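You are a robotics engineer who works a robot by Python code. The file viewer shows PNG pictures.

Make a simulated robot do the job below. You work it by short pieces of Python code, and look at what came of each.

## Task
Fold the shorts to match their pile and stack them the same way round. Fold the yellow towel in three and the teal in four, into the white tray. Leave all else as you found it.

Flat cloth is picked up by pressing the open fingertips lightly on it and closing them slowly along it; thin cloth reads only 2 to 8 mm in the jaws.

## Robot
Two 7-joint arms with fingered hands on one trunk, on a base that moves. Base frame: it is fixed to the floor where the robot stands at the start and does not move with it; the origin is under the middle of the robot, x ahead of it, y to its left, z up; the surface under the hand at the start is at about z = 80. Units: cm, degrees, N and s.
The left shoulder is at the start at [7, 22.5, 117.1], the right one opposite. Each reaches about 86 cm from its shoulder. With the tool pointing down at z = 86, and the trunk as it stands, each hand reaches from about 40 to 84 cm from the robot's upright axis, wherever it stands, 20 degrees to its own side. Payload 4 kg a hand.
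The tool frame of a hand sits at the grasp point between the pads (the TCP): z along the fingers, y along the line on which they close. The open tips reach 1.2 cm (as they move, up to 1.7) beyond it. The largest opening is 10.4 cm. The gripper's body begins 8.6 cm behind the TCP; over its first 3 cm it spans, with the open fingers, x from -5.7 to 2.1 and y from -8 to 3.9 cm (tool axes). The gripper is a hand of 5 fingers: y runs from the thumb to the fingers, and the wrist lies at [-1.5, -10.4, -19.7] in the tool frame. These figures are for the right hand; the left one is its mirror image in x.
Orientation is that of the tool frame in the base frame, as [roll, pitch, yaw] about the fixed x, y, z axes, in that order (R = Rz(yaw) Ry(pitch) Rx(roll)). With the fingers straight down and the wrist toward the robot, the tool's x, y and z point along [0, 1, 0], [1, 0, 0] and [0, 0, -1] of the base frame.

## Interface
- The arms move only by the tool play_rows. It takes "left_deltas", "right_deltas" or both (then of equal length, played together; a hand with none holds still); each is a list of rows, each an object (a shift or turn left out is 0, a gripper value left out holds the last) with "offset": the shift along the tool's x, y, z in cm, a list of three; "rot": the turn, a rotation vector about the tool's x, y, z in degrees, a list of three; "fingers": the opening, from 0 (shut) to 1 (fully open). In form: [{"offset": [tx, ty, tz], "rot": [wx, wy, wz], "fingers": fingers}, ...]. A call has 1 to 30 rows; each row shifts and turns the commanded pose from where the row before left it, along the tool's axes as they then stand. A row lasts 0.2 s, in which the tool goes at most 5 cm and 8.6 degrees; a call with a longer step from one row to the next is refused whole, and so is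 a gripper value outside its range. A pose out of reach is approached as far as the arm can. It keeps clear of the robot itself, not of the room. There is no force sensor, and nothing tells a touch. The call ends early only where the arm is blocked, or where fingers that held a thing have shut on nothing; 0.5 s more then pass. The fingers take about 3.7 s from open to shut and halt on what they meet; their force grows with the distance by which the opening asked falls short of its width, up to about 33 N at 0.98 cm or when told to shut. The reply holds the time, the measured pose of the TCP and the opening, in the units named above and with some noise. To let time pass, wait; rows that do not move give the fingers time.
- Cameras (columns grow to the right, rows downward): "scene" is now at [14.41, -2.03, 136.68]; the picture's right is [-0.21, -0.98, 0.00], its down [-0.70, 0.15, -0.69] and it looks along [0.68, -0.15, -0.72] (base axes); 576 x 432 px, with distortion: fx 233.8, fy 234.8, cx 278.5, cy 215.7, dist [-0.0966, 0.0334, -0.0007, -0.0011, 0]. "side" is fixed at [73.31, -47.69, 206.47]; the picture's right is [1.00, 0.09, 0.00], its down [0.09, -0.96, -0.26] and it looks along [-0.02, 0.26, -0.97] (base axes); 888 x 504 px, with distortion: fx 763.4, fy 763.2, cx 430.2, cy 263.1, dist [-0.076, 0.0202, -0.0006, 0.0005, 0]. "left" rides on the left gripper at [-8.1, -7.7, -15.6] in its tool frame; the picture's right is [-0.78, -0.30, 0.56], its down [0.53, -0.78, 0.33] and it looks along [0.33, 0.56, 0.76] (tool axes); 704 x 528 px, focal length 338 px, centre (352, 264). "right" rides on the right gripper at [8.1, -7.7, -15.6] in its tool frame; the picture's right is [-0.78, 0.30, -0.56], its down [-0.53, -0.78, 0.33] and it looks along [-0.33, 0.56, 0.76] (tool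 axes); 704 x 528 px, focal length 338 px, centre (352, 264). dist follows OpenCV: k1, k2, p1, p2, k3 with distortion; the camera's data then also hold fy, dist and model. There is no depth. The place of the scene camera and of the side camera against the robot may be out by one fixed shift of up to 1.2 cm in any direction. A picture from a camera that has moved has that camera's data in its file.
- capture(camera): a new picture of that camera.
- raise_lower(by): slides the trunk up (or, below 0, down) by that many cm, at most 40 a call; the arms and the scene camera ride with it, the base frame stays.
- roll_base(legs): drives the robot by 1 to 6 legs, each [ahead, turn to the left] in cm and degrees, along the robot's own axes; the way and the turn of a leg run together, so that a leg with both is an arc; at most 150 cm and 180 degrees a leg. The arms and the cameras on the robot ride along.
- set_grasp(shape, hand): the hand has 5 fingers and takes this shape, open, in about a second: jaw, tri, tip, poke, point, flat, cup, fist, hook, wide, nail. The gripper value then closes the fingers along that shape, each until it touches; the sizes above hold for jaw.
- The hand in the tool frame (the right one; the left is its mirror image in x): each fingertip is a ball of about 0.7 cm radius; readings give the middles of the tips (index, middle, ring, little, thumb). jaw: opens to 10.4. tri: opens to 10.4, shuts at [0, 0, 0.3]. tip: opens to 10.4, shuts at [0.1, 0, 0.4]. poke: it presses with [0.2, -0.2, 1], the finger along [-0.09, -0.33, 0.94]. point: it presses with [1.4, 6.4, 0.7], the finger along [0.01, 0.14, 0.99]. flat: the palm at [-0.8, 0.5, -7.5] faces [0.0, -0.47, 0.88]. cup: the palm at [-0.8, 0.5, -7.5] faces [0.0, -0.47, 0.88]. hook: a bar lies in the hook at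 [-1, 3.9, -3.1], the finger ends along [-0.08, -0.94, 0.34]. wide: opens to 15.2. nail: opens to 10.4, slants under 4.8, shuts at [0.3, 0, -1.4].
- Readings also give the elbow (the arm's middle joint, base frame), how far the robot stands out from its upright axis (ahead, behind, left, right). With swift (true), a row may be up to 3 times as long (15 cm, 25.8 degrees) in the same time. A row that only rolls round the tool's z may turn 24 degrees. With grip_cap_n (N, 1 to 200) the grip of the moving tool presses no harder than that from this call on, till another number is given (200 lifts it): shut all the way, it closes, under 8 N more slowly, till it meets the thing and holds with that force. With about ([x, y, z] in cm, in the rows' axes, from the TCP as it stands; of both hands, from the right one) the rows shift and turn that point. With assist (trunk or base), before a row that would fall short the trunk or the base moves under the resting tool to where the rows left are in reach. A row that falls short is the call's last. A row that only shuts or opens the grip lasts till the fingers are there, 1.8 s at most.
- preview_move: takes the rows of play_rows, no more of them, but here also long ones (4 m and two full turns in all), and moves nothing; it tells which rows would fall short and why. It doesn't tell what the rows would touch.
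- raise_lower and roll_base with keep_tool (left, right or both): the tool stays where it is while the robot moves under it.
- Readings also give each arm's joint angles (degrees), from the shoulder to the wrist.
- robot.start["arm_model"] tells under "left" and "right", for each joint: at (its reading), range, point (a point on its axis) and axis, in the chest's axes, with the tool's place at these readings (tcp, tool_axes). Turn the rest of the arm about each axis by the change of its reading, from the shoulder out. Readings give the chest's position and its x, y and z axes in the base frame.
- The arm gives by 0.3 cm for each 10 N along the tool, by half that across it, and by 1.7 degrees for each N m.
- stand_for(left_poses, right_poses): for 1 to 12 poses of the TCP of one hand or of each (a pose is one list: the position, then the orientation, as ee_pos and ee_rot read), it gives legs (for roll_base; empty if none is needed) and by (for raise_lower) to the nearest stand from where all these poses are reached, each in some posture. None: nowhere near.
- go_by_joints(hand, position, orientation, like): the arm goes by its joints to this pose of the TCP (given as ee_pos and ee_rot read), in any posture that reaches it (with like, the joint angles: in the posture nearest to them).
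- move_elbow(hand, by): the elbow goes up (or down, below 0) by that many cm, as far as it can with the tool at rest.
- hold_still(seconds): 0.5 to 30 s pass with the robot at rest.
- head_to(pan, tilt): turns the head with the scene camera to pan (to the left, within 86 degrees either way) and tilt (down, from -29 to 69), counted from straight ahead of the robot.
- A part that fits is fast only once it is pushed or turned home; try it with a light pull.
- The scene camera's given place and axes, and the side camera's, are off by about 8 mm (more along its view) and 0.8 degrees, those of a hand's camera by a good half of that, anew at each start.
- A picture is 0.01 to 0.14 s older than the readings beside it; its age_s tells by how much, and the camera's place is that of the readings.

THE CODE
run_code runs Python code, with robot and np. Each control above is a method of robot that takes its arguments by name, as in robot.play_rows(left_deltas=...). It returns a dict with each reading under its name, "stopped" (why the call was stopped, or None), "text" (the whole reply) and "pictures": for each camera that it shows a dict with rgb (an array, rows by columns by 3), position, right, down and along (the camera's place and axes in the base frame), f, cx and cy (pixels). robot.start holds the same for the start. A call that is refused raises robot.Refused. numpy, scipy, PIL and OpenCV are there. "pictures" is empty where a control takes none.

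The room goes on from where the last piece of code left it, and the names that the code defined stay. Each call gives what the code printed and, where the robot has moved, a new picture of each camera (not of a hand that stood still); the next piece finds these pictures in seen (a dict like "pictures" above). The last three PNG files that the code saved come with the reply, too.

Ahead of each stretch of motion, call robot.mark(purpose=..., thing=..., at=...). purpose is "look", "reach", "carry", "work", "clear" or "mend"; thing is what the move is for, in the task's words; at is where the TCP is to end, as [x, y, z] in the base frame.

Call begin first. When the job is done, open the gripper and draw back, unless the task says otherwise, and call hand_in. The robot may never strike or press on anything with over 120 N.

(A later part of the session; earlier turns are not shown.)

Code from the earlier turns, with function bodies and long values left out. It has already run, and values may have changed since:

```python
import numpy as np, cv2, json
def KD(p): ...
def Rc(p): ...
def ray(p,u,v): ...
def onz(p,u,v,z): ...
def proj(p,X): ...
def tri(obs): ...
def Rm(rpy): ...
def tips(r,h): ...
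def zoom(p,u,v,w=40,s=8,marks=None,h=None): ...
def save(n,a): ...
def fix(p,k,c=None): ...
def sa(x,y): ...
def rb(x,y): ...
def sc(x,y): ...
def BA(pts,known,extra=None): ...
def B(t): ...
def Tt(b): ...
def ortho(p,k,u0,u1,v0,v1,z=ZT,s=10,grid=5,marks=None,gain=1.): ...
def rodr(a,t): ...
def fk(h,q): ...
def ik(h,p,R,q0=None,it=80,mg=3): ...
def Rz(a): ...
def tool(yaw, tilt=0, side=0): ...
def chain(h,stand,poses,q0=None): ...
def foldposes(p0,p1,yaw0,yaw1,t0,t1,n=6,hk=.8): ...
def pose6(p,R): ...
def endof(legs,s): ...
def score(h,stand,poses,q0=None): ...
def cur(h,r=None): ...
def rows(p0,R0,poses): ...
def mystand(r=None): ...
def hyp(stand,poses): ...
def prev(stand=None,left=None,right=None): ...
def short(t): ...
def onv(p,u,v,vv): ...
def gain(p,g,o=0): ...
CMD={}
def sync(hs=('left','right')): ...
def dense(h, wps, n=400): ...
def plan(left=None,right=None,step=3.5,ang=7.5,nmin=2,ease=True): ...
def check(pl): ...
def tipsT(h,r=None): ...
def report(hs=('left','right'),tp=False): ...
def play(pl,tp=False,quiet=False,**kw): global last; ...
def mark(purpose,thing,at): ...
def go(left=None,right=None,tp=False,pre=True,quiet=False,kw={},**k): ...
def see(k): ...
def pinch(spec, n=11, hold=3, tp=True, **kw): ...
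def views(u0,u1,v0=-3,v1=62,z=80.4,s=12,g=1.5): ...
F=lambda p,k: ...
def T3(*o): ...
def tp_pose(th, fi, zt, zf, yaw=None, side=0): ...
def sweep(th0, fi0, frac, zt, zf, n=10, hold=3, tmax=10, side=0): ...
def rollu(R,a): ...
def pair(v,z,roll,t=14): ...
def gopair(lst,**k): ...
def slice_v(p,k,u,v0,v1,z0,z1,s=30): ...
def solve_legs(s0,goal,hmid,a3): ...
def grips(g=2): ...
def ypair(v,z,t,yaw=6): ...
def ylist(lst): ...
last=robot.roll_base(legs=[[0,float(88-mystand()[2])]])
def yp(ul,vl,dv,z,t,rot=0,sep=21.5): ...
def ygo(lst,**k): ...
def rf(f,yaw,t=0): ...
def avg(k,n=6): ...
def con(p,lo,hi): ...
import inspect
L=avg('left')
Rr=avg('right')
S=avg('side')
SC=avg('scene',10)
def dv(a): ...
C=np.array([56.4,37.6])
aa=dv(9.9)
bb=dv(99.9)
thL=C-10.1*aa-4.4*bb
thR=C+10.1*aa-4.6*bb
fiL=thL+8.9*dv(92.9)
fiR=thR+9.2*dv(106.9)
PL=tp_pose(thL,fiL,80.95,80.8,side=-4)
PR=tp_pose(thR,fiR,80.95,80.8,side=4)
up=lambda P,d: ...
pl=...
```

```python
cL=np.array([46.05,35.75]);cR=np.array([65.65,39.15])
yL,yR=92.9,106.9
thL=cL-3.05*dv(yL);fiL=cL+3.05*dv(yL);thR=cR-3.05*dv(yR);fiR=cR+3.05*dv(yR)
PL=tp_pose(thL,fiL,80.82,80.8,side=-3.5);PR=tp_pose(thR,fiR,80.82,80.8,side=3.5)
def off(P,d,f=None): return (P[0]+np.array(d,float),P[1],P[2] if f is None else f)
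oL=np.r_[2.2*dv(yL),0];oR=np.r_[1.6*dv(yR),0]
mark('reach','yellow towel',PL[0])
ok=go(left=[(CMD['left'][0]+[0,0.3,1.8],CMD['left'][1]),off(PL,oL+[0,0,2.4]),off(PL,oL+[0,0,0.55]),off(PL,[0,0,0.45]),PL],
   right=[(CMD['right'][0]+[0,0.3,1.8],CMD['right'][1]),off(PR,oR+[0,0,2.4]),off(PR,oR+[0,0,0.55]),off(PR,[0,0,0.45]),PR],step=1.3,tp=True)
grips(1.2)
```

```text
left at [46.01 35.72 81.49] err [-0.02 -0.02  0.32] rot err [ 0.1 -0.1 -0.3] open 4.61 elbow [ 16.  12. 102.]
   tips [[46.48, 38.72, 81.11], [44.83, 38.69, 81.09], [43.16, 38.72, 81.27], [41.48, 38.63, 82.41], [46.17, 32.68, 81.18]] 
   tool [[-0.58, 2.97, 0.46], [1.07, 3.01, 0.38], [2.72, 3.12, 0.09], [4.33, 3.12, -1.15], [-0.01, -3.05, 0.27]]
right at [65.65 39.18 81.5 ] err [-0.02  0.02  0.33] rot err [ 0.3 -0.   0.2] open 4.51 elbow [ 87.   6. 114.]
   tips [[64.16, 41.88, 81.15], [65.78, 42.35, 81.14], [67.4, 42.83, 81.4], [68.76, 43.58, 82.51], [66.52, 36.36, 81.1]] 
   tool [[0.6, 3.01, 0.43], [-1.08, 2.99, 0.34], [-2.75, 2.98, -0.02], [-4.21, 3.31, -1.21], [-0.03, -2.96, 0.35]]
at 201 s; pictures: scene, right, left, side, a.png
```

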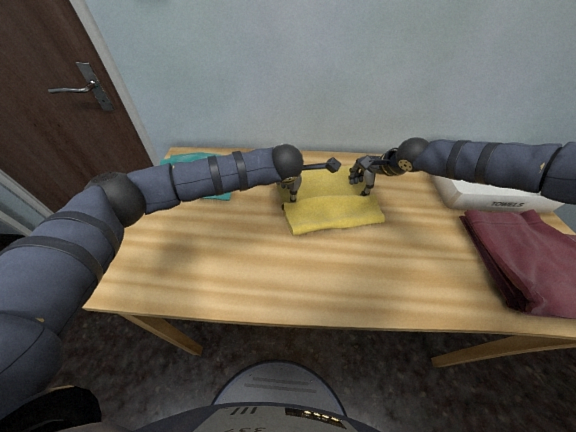

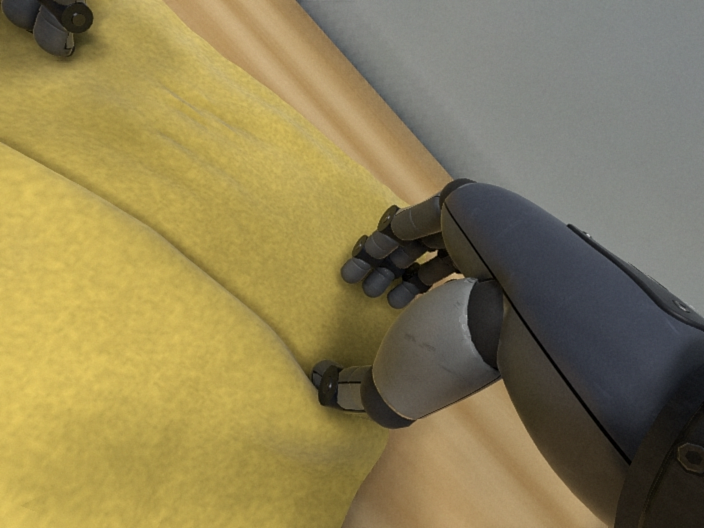

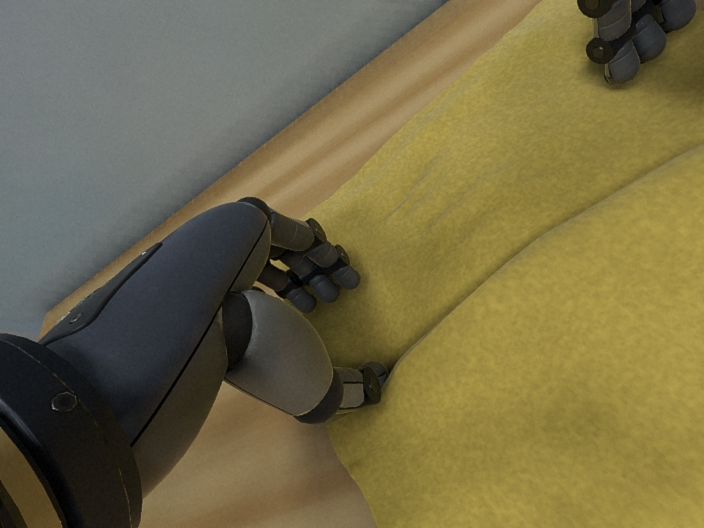

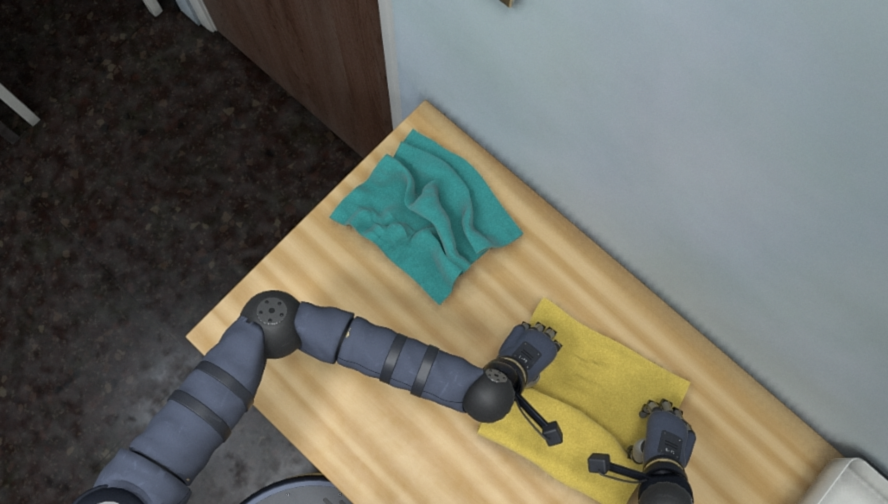

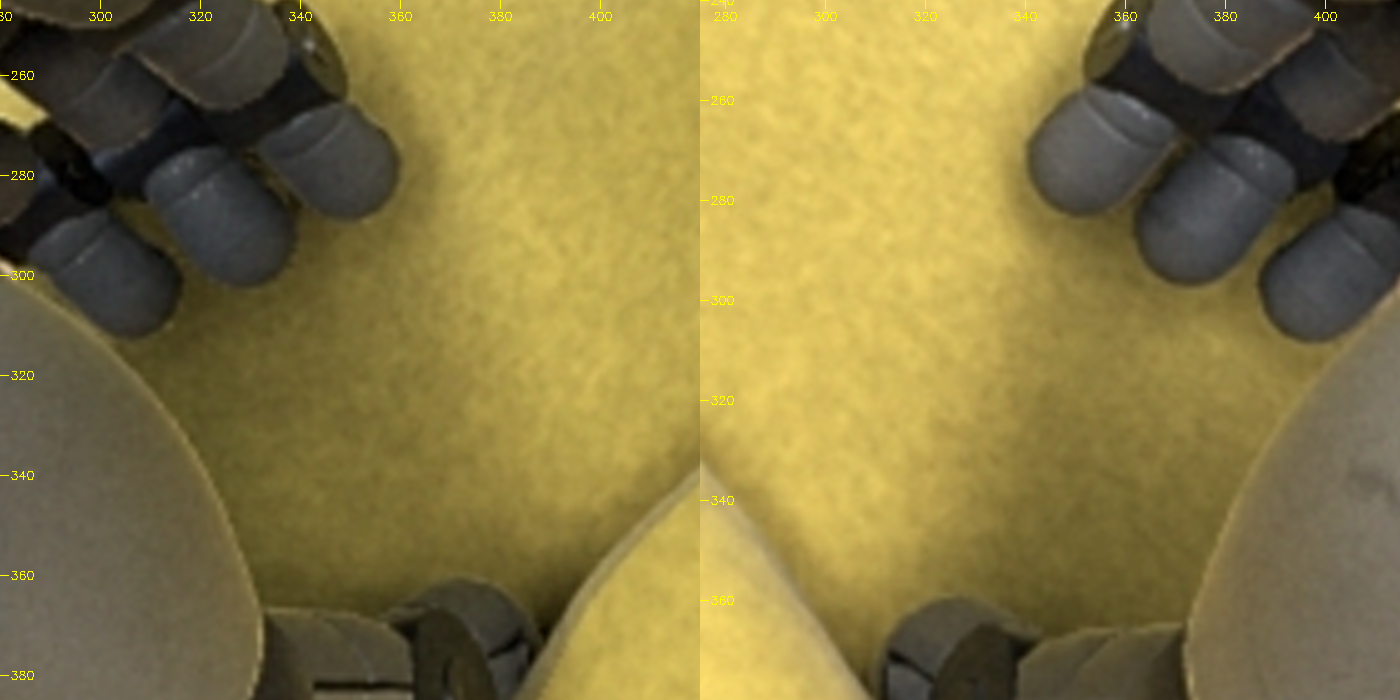

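```python
S=avg('side',3);L=avg('left',2);Rr=avg('right',2)
save('a.png',np.hstack([ortho(S,'side',36,76,16,54,80.5,22,gain=1.2,marks=[thL,fiL,thR,fiR]),ortho(Rr,'right',36,76,16,54,80.5,22,gain=1.1,marks=[thL,fiL,thR,fiR])]))
save('b.png',zoom(gain(avg('scene',8),1.3),335,200,60,12,h=40))
```

```text
at 201 s; pictures: a.png, b.png
```

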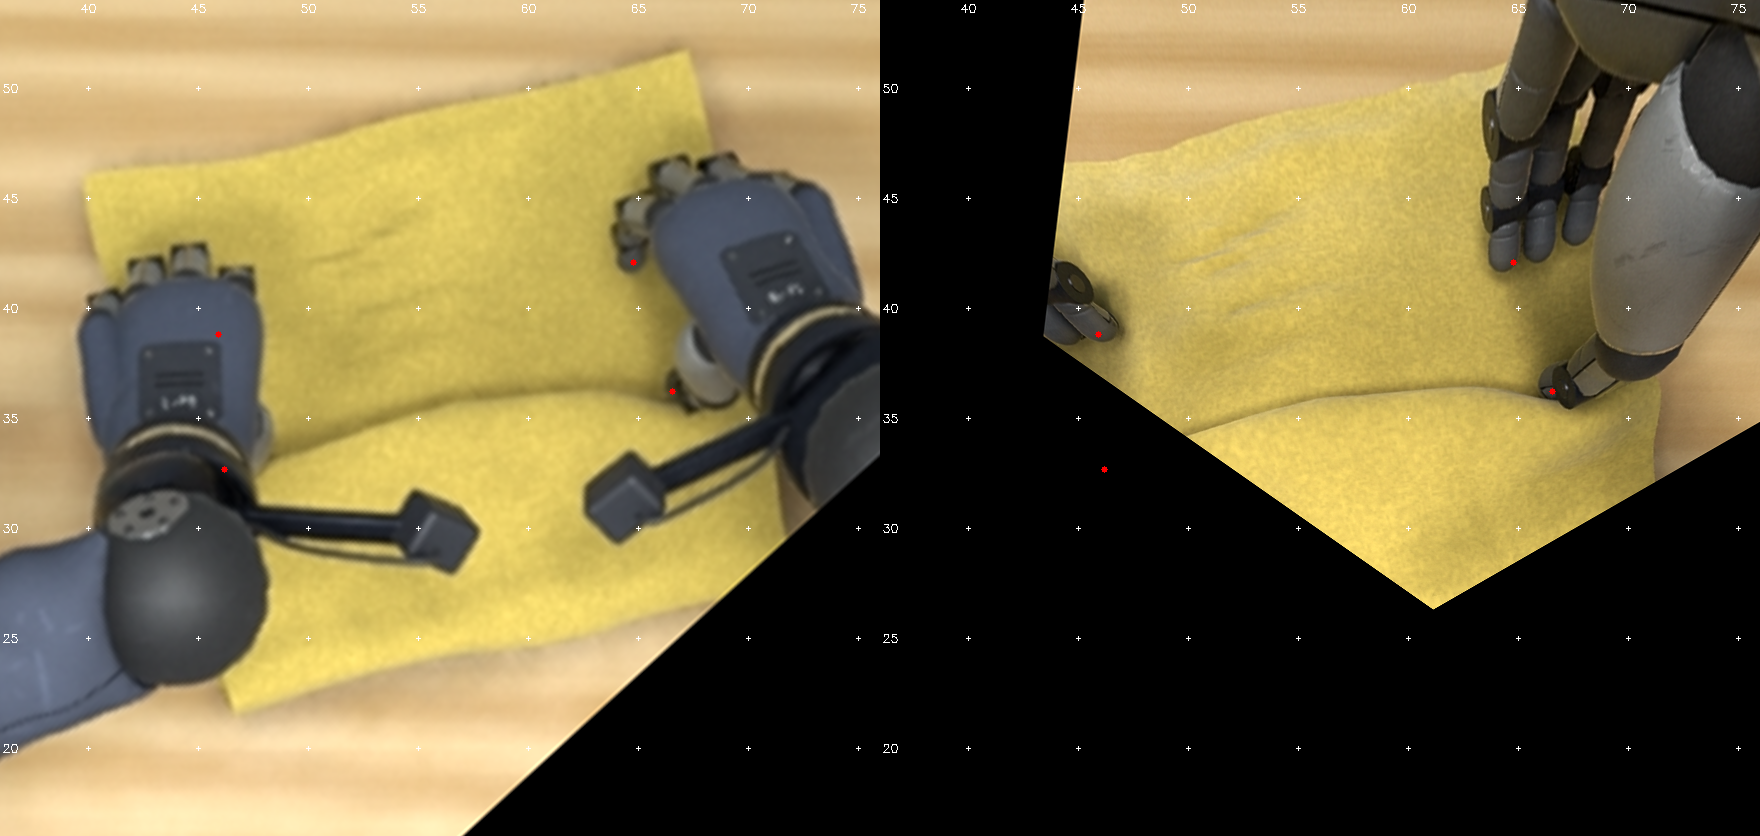

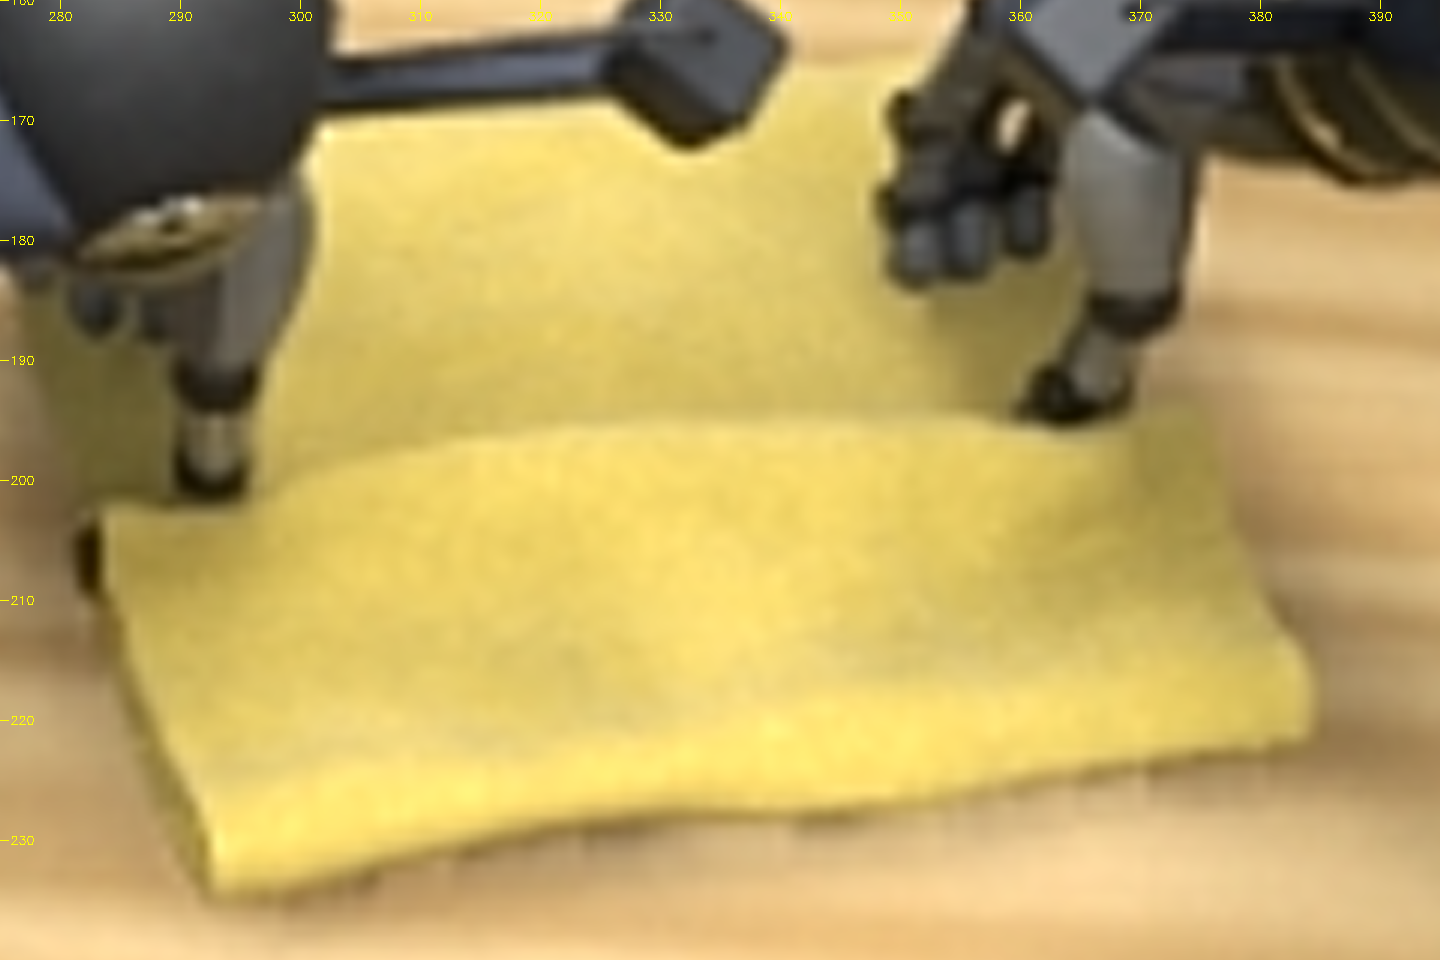

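```python
thL2=fiL-9.7*dv(yL);thR2=fiR-8.8*dv(yR)
def wpL(s,zt): return tp_pose(thL+(thL2-thL)*s,fiL,zt,80.8,side=-3.5)
def wpR(s,zt): return tp_pose(thR+(thR2-thR)*s,fiR,zt,80.8,side=3.5)
seq=[(0,81.5)]+[(s,81.5) for s in np.linspace(0,1,8)[1:]]+[(1,81.4),(1,81.0),(1,80.82),(1,80.82)]
mark('reach','yellow towel',wpL(1,80.82)[0])
play({'left':[wpL(*a) for a in seq],'right':[wpR(*a) for a in seq]},tp=True)
S=avg('side',3)
save('a.png',ortho(S,'side',36,76,16,54,80.5,22,gain=1.2,marks=[thL2,fiL,thR2,fiR]))
save('b.png',np.hstack([zoom(gain(see('left'),1.3),370,350,90,4),zoom(gain(see('right'),1.3),335,350,90,4)]))
```

```text
left at [46.13 33.91 81.47] err [ 0.01 -0.03  0.3 ] rot err [ 0.1  0.  -0.2] open 6.62 elbow [ 15.  12. 102.]
   tips [[46.66, 37.91, 81.13], [44.82, 38.09, 81.12], [43.24, 37.3, 81.38], [41.55, 37.49, 82.4], [46.37, 30.04, 81.11]] 
   tool [[-0.69, 3.96, 0.42], [1.13, 4.23, 0.32], [2.73, 3.52, -0.05], [4.34, 3.79, -1.16], [-0.04, -3.88, 0.33]]
right at [65.96 37.87 81.48] err [-0.11  0.    0.31] rot err [ 0.3 -0.   0.1] open 6.24 elbow [ 88.   5. 114.]
   tips [[64.24, 41.43, 81.02], [65.67, 42.17, 81.03], [67.45, 42.08, 81.32], [69.0, 42.63, 82.47], [66.96, 34.62, 81.09]] 
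   tool [[0.57, 3.91, 0.54], [-1.01, 4.19, 0.44], [-2.67, 3.59, 0.05], [-4.24, 3.68, -1.2], [-0.03, -3.4, 0.35]]
at 204 s; pictures: scene, right, left, side, a.png, b.png
```

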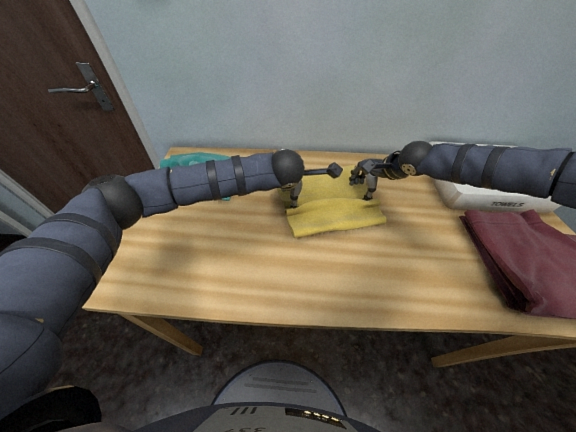

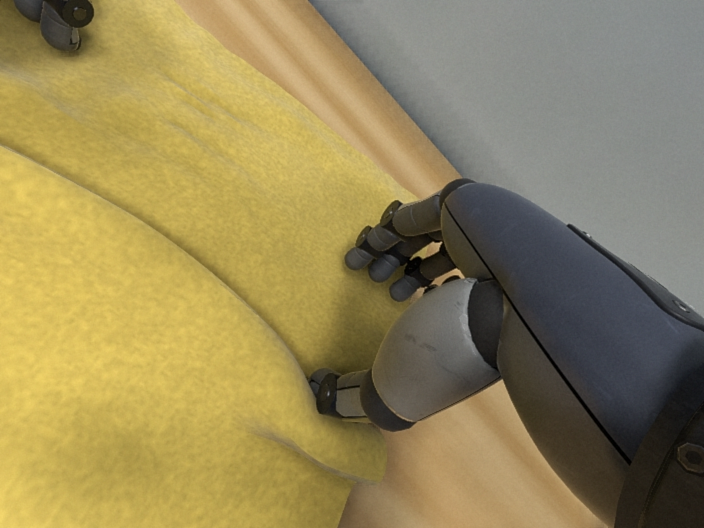

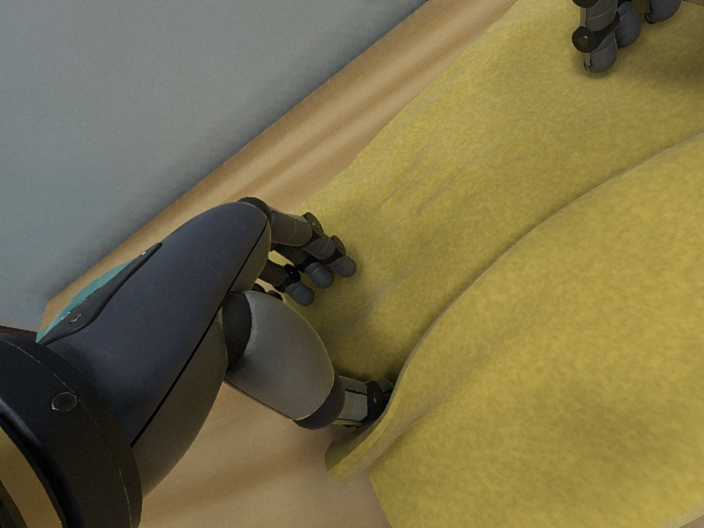

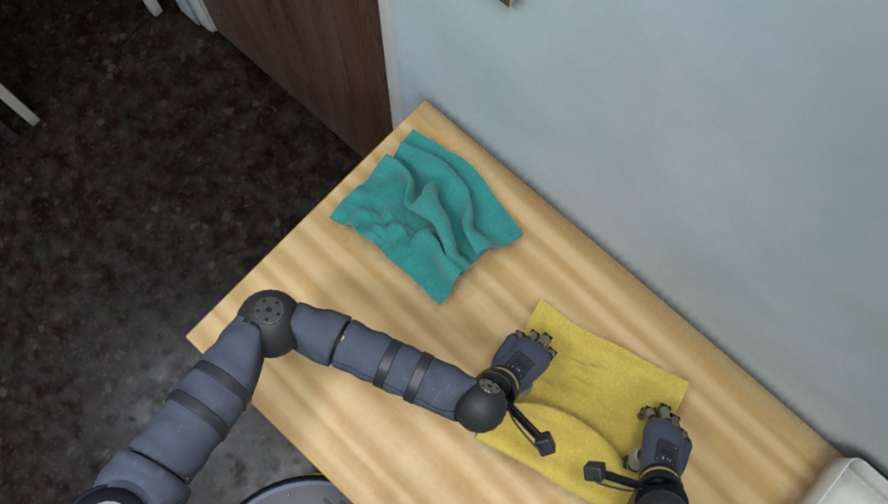

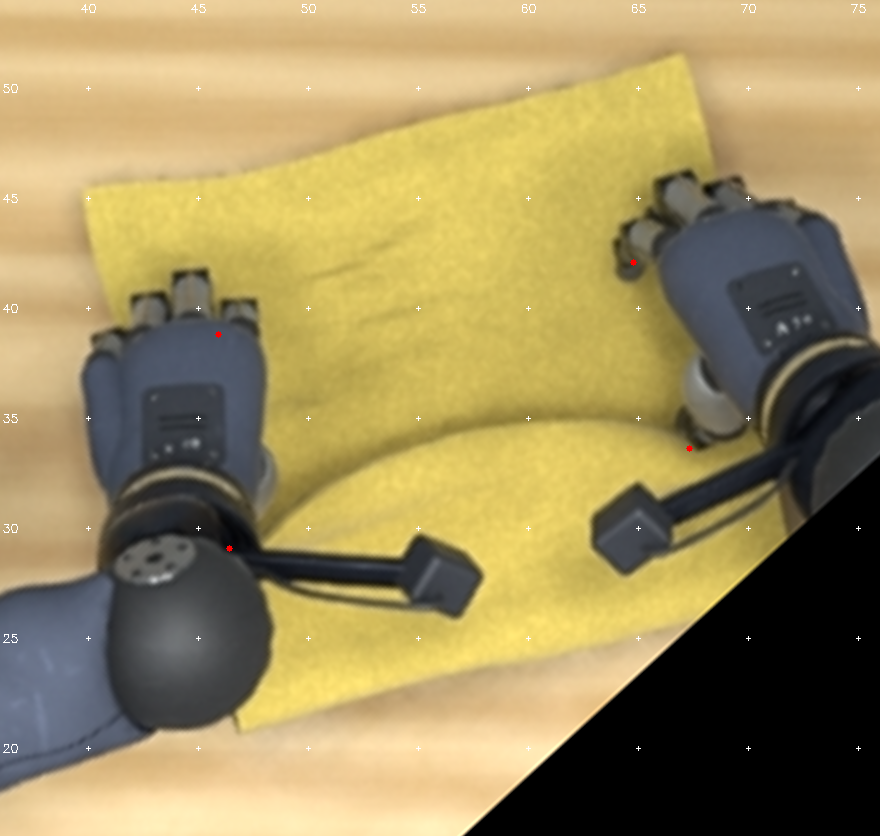

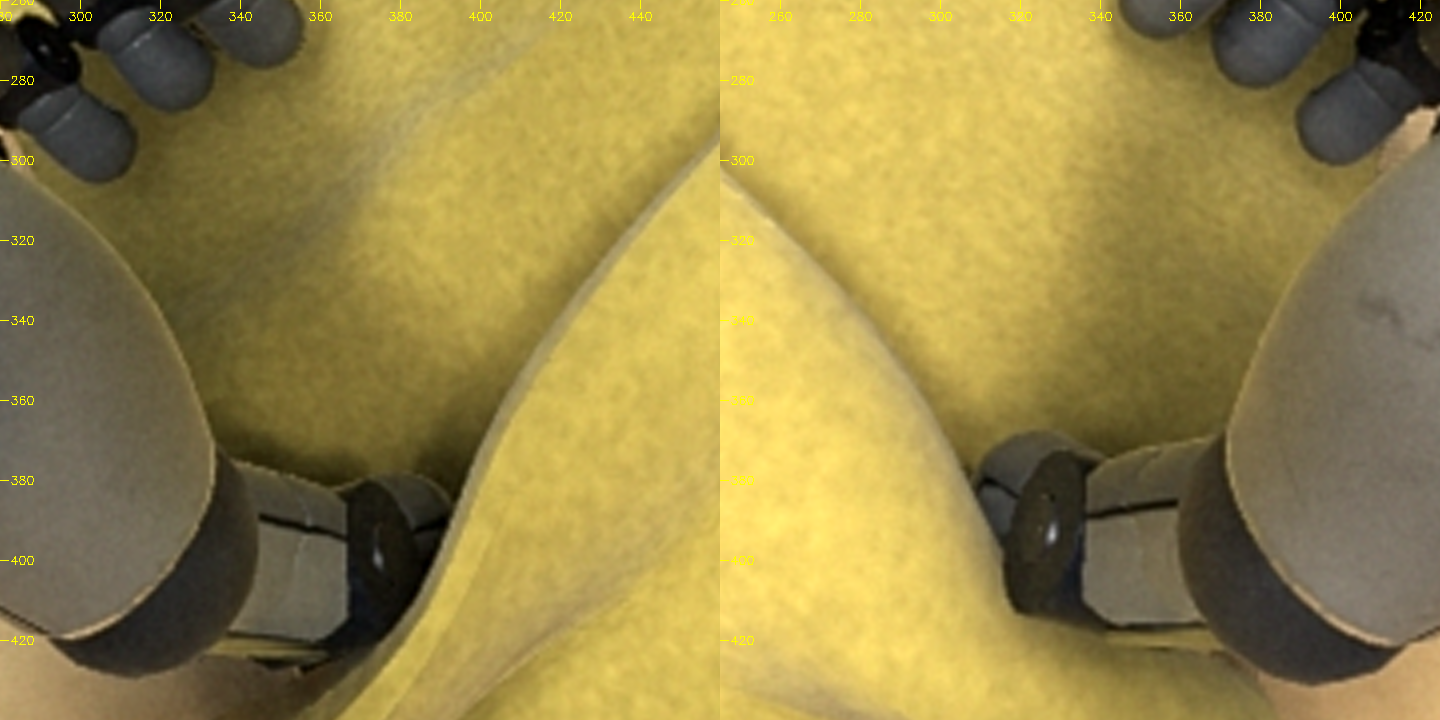

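```python
cL=np.array([46.12,33.93]);cR=np.array([66.05,37.87])
sl=sweep(cL-4.05*dv(yL),cL+4.05*dv(yL),0.4,80.85,80.82,n=13,side=-3.5)
sr=sweep(cR-3.9*dv(yR),cR+3.9*dv(yR),0.4,80.85,80.82,n=13,side=3.5)
mark('work','yellow towel',sl[-1][0])
play({'left':sl,'right':sr},tp=True,grip_cap_n=14)
grips(1.3)
```

```text
left at [46.18 33.22 81.42] err [ 0.05 -0.03  0.22] rot err [ 0.2 -0.3 -0.1] open 1.3 elbow [ 15.  12. 102.]
   tips [[46.59, 34.54, 81.23], [45.02, 34.47, 81.11], [43.43, 34.14, 81.27], [41.74, 34.07, 82.33], [46.28, 32.73, 81.41]] 
   tool [[-0.46, 1.29, 0.28], [1.12, 1.29, 0.29], [2.71, 1.04, 0.02], [4.32, 1.1, -1.15], [-0.08, -0.5, -0.01]]
right at [66.14 37.29 81.48] err [-0.12  0.03  0.28] rot err [ 0.1 -0.3 -0.1] open 1.42 elbow [ 89.   5. 114.]
   tips [[65.04, 38.42, 81.16], [66.76, 39.1, 81.15], [68.39, 39.03, 81.35], [69.96, 39.63, 82.44], [66.36, 36.68, 81.46]] 
   tool [[0.7, 1.39, 0.42], [-1.14, 1.54, 0.33], [-2.67, 1.01, 0.02], [-4.28, 1.18, -1.15], [-0.04, -0.64, -0.01]]
at 209 s; pictures: scene, right, left, side, a.png
```

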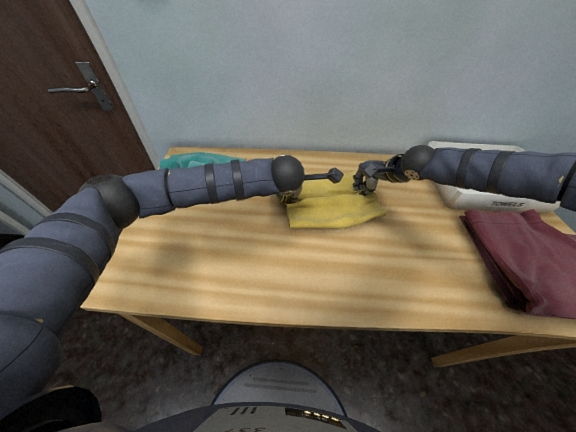

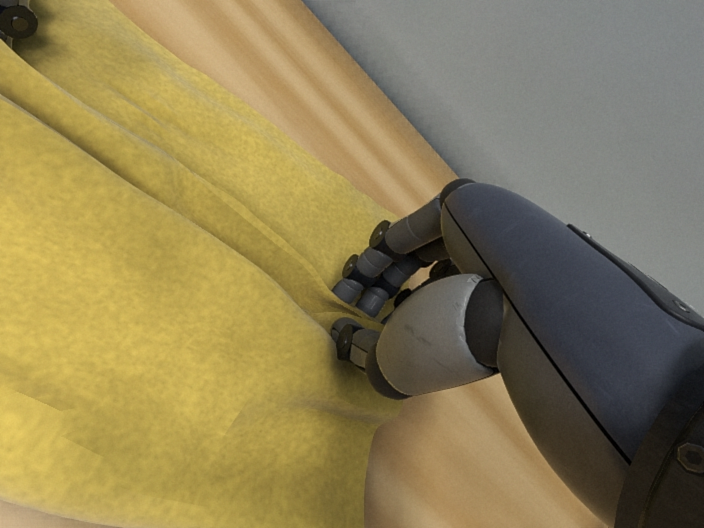

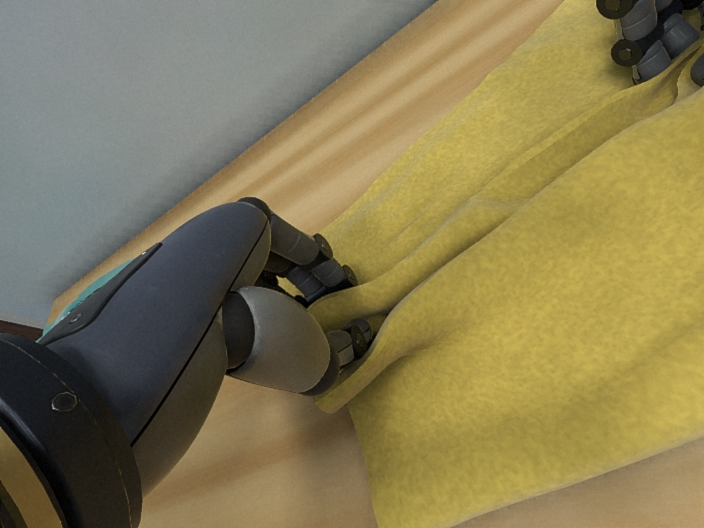

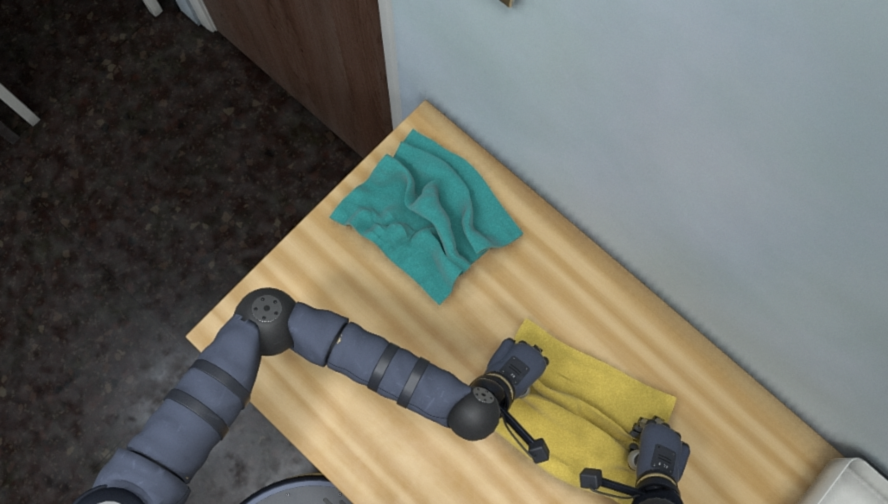

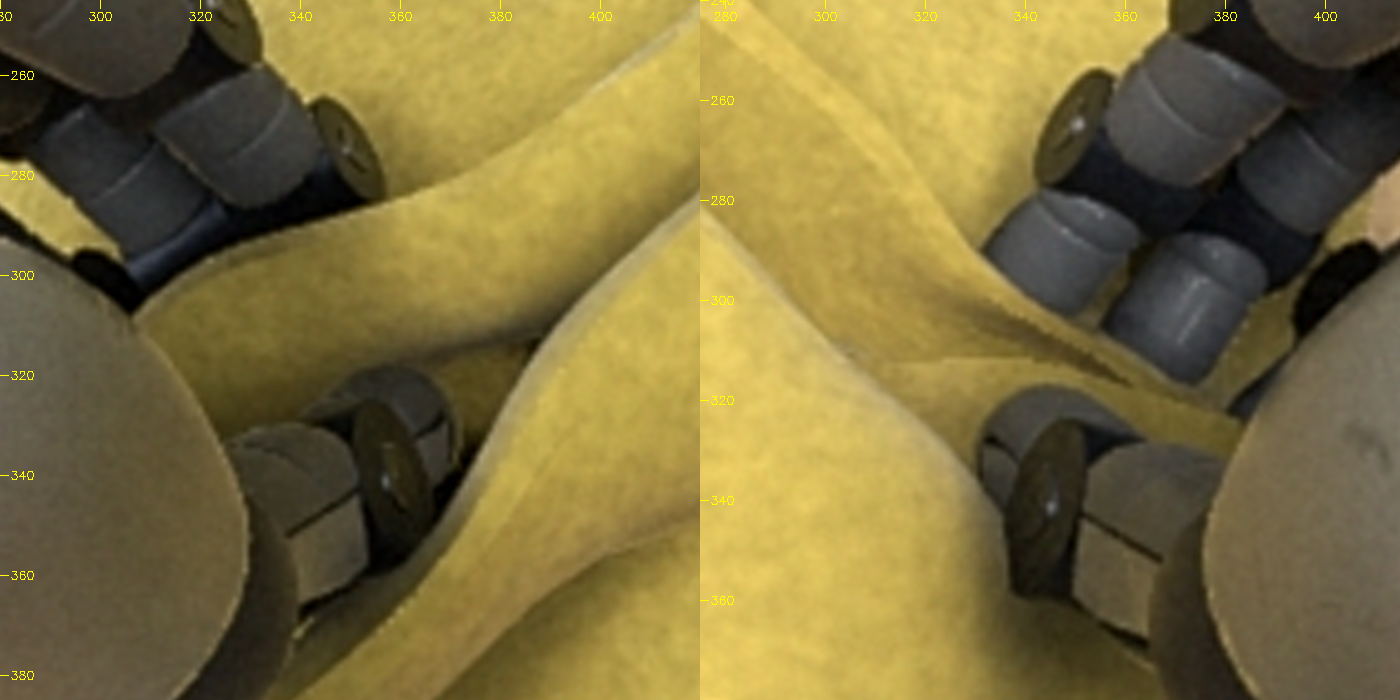

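```python
pl={h:[(CMD[h][0]+[0,0,d],CMD[h][1],None) for d in (0.25,0.4,0.45,0.5,0.55,0.7,1.3,2.4,3.8,5)] for h in('left','right')}
mark('work','yellow towel',pl['left'][-1][0])
play(pl,tp=True)
grips(1.3)
```

```text
left at [46.16 33.18 86.21] err [ 0.03 -0.07  0.01] rot err [ 0.  -0.2 -0. ] open 0.84 elbow [ 14.  12. 104.]
   tips [[46.81, 34.56, 85.92], [45.03, 34.13, 85.88], [43.38, 33.77, 86.09], [41.71, 33.88, 87.2], [46.37, 32.57, 86.1]] 
   tool [[-0.7, 1.33, 0.39], [1.1, 0.99, 0.3], [2.75, 0.72, -0.03], [4.34, 0.96, -1.24], [-0.18, -0.63, 0.1]]
right at [66.22 37.22 86.22] err [-0.04 -0.04  0.02] rot err [-0.1 -0.3 -0.1] open 0.98 elbow [ 89.   4. 116.]
   tips [[65.32, 38.3, 85.96], [66.89, 38.86, 85.81], [68.7, 38.81, 86.09], [70.16, 39.44, 87.2], [66.44, 36.62, 86.2]] 
   tool [[0.53, 1.28, 0.34], [-1.14, 1.36, 0.4], [-2.84, 0.79, 0.0], [-4.35, 1.02, -1.19], [-0.04, -0.64, -0.01]]
at 212 s; pictures: scene, right, left, side, a.png
```

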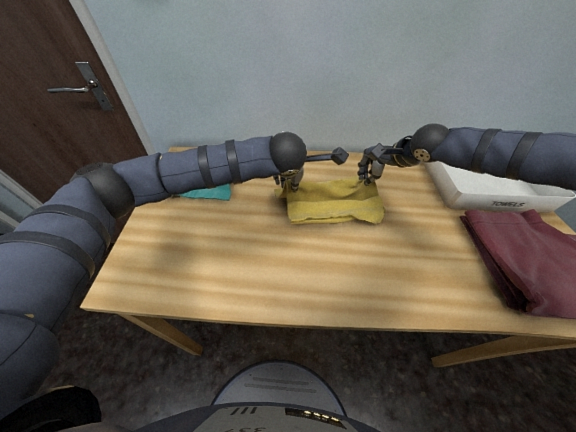

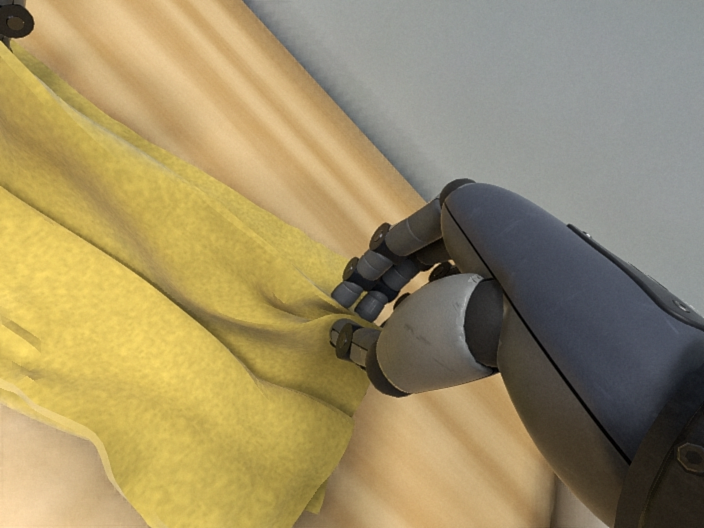

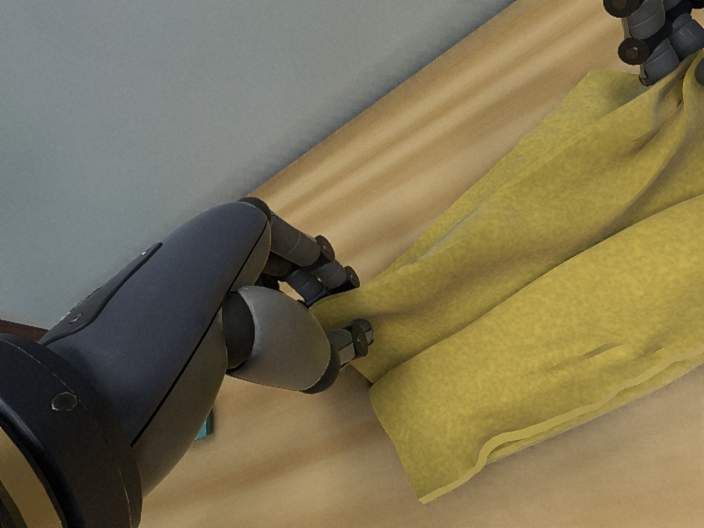

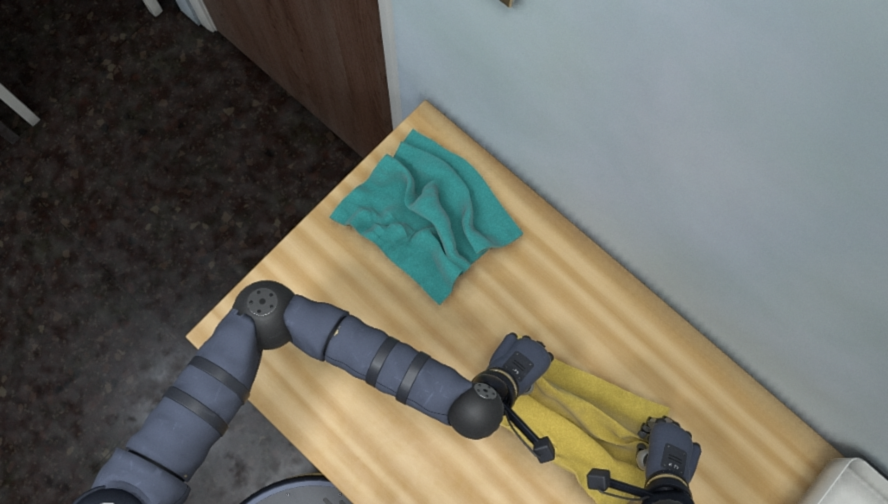

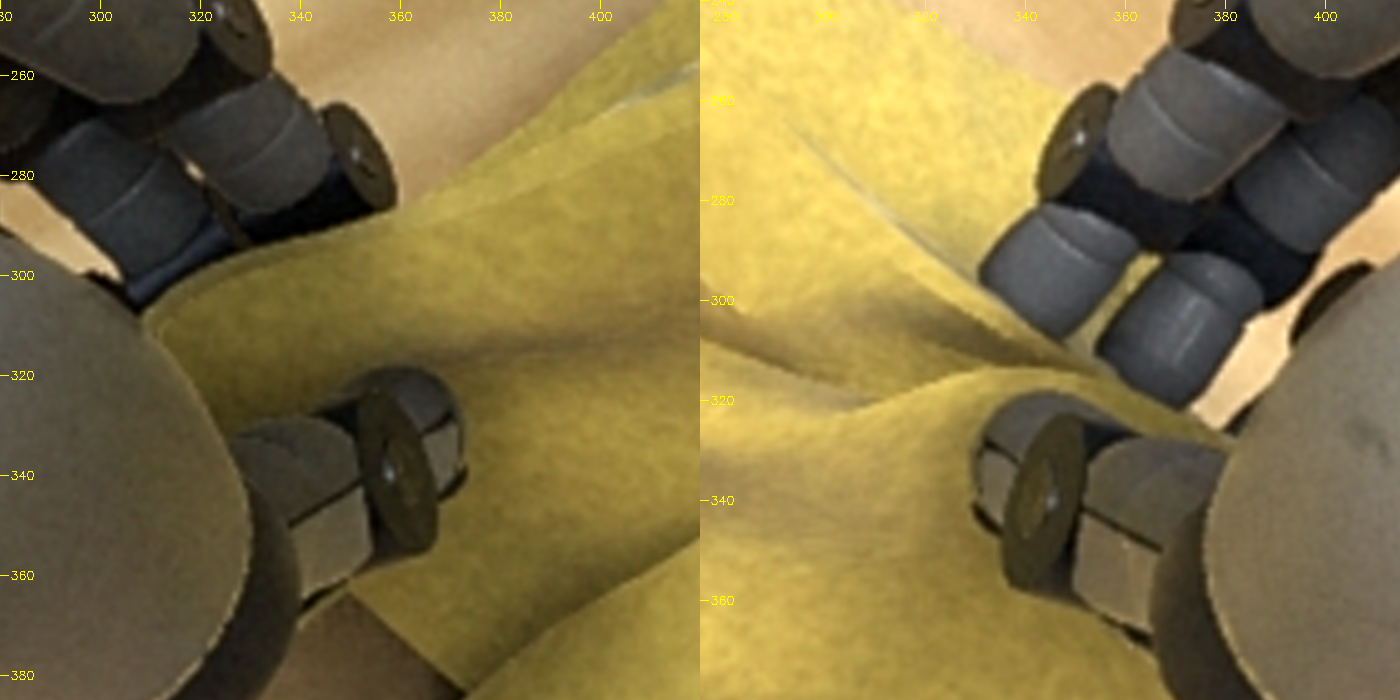

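```python
print([k for k in last.keys()]);print(last.get('right_joints'),last.get('left_joints'))
SEP=float(np.linalg.norm(CMD['right'][0]-CMD['left'][0]));print(SEP)
def pair(u,v,z,t,rot=0,toe=14,sep=None,side=0,f=None):
    sep=sep or SEP;a=np.r_[dv(rot),0]*sep/2;c=np.array([u,v,z],float)
    return (c-a,tool(90+rot-toe,t,-side),f),(c+a,tool(90+rot+toe,t,side),f)
def pp(lst): return dict(left=[x[0] for x in lst],right=[x[1] for x in lst])
lst=[pair(55,34,98,12,6,10,side=2),pair(52,33,113,26,-1,13)]
print(check(plan(**pp(lst))))
tray=[pair(108.4,38,113,26),pair(108.4,41,105,22),pair(108.4,54,91,22),pair(108.4,48,88,12),pair(108.4,43,82.8,5)]
for st in [(85,-25,70,111.8),(92,-25,75,111.8),(100,-25,80,111.8),(106,-25,88,111.8),(100,-25,80,117)]:
    print(st,short(prev(st,**pp(tray)))[:600])
```

```text
['stopped', 'text', 'time', 'left_ee_pos', 'left_ee_rot', 'left_opening', 'left_shape', 'left_fingertips', 'left_joint angles', 'left_elbow', 'right_ee_pos', 'right_ee_rot', 'right_opening', 'right_shape', 'right_fingertips', 'right_joint angles', 'right_elbow', "left joints allow a turn about the tool's z of", "right joints allow a turn about the tool's z of", 'trunk travel left (down, up)', 'robot x, y, heading', 'stands out', 'chest position', 'chest axes', 'head pan, tilt', 'pictures']
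None None
20.521347099702165
every row is in reach
(85, -25, 70, 111.8) right hand would fall short: row 3, 4 (row 3: the arm is stretched; short by 2.7 cm and 0.0 degrees; another posture of the arm reaches the last pose;
(92, -25, 75, 111.8) every row is in reach
(100, -25, 80, 111.8) every row is in reach
(106, -25, 88, 111.8) every row is in reach
(100, -25, 80, 117) every row is in reach
at 212 s; pictures: scene, side
```

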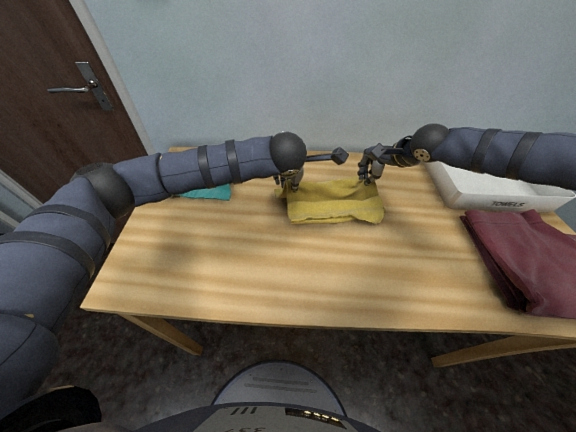

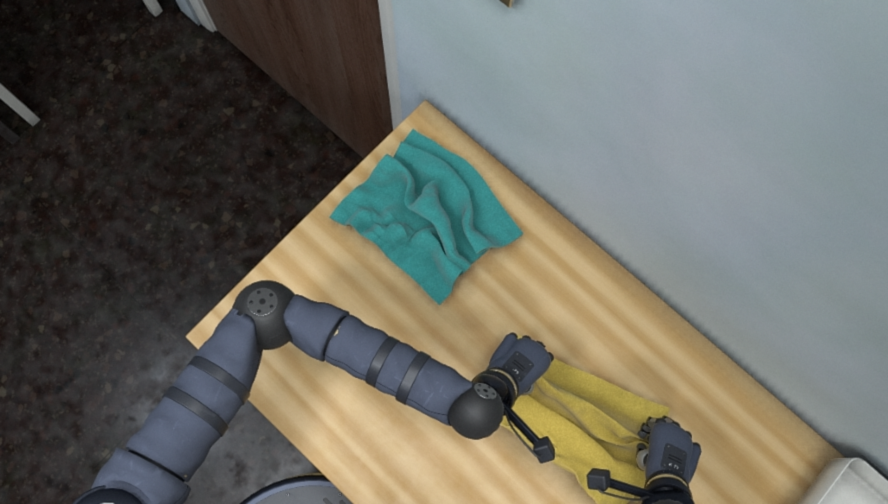

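```python
lst=[pair(55.5,34,98,12,7,10,side=2),pair(53,33,116,28,-1,12)]
mark('work','yellow towel',lst[-1][0][0])
go(**pp(lst),step=3)
print(last['left_joint angles'],last['right_joint angles'],mystand())
save('a.png',zoom(gain(avg('scene',6),1.3),325,150,100,5))
```

```text
left at [ 42.71  33.09 116.02] err [-0.03 -0.09  0.02] rot err [ 0.1  0.1 -0. ] open 0.84 elbow [  9.  11. 117.]
right at [ 63.17  32.83 115.98] err [-0.09  0.01 -0.02] rot err [ 0.1 -0.3  0.3] open 0.77 elbow [ 93.  -4. 125.]
[99.1, 29.3, -70.2, 107.7, 45.8, -82.7, 63.5] [129.0, 52.4, -107.2, 112.3, 63.4, -52.7, 61.6] (np.float64(44.52307172298816), np.float64(-26.649039526307693), np.float64(88.38379180102885), np.float64(111.87))
at 219 s; pictures: scene, right, left, side, a.png
```

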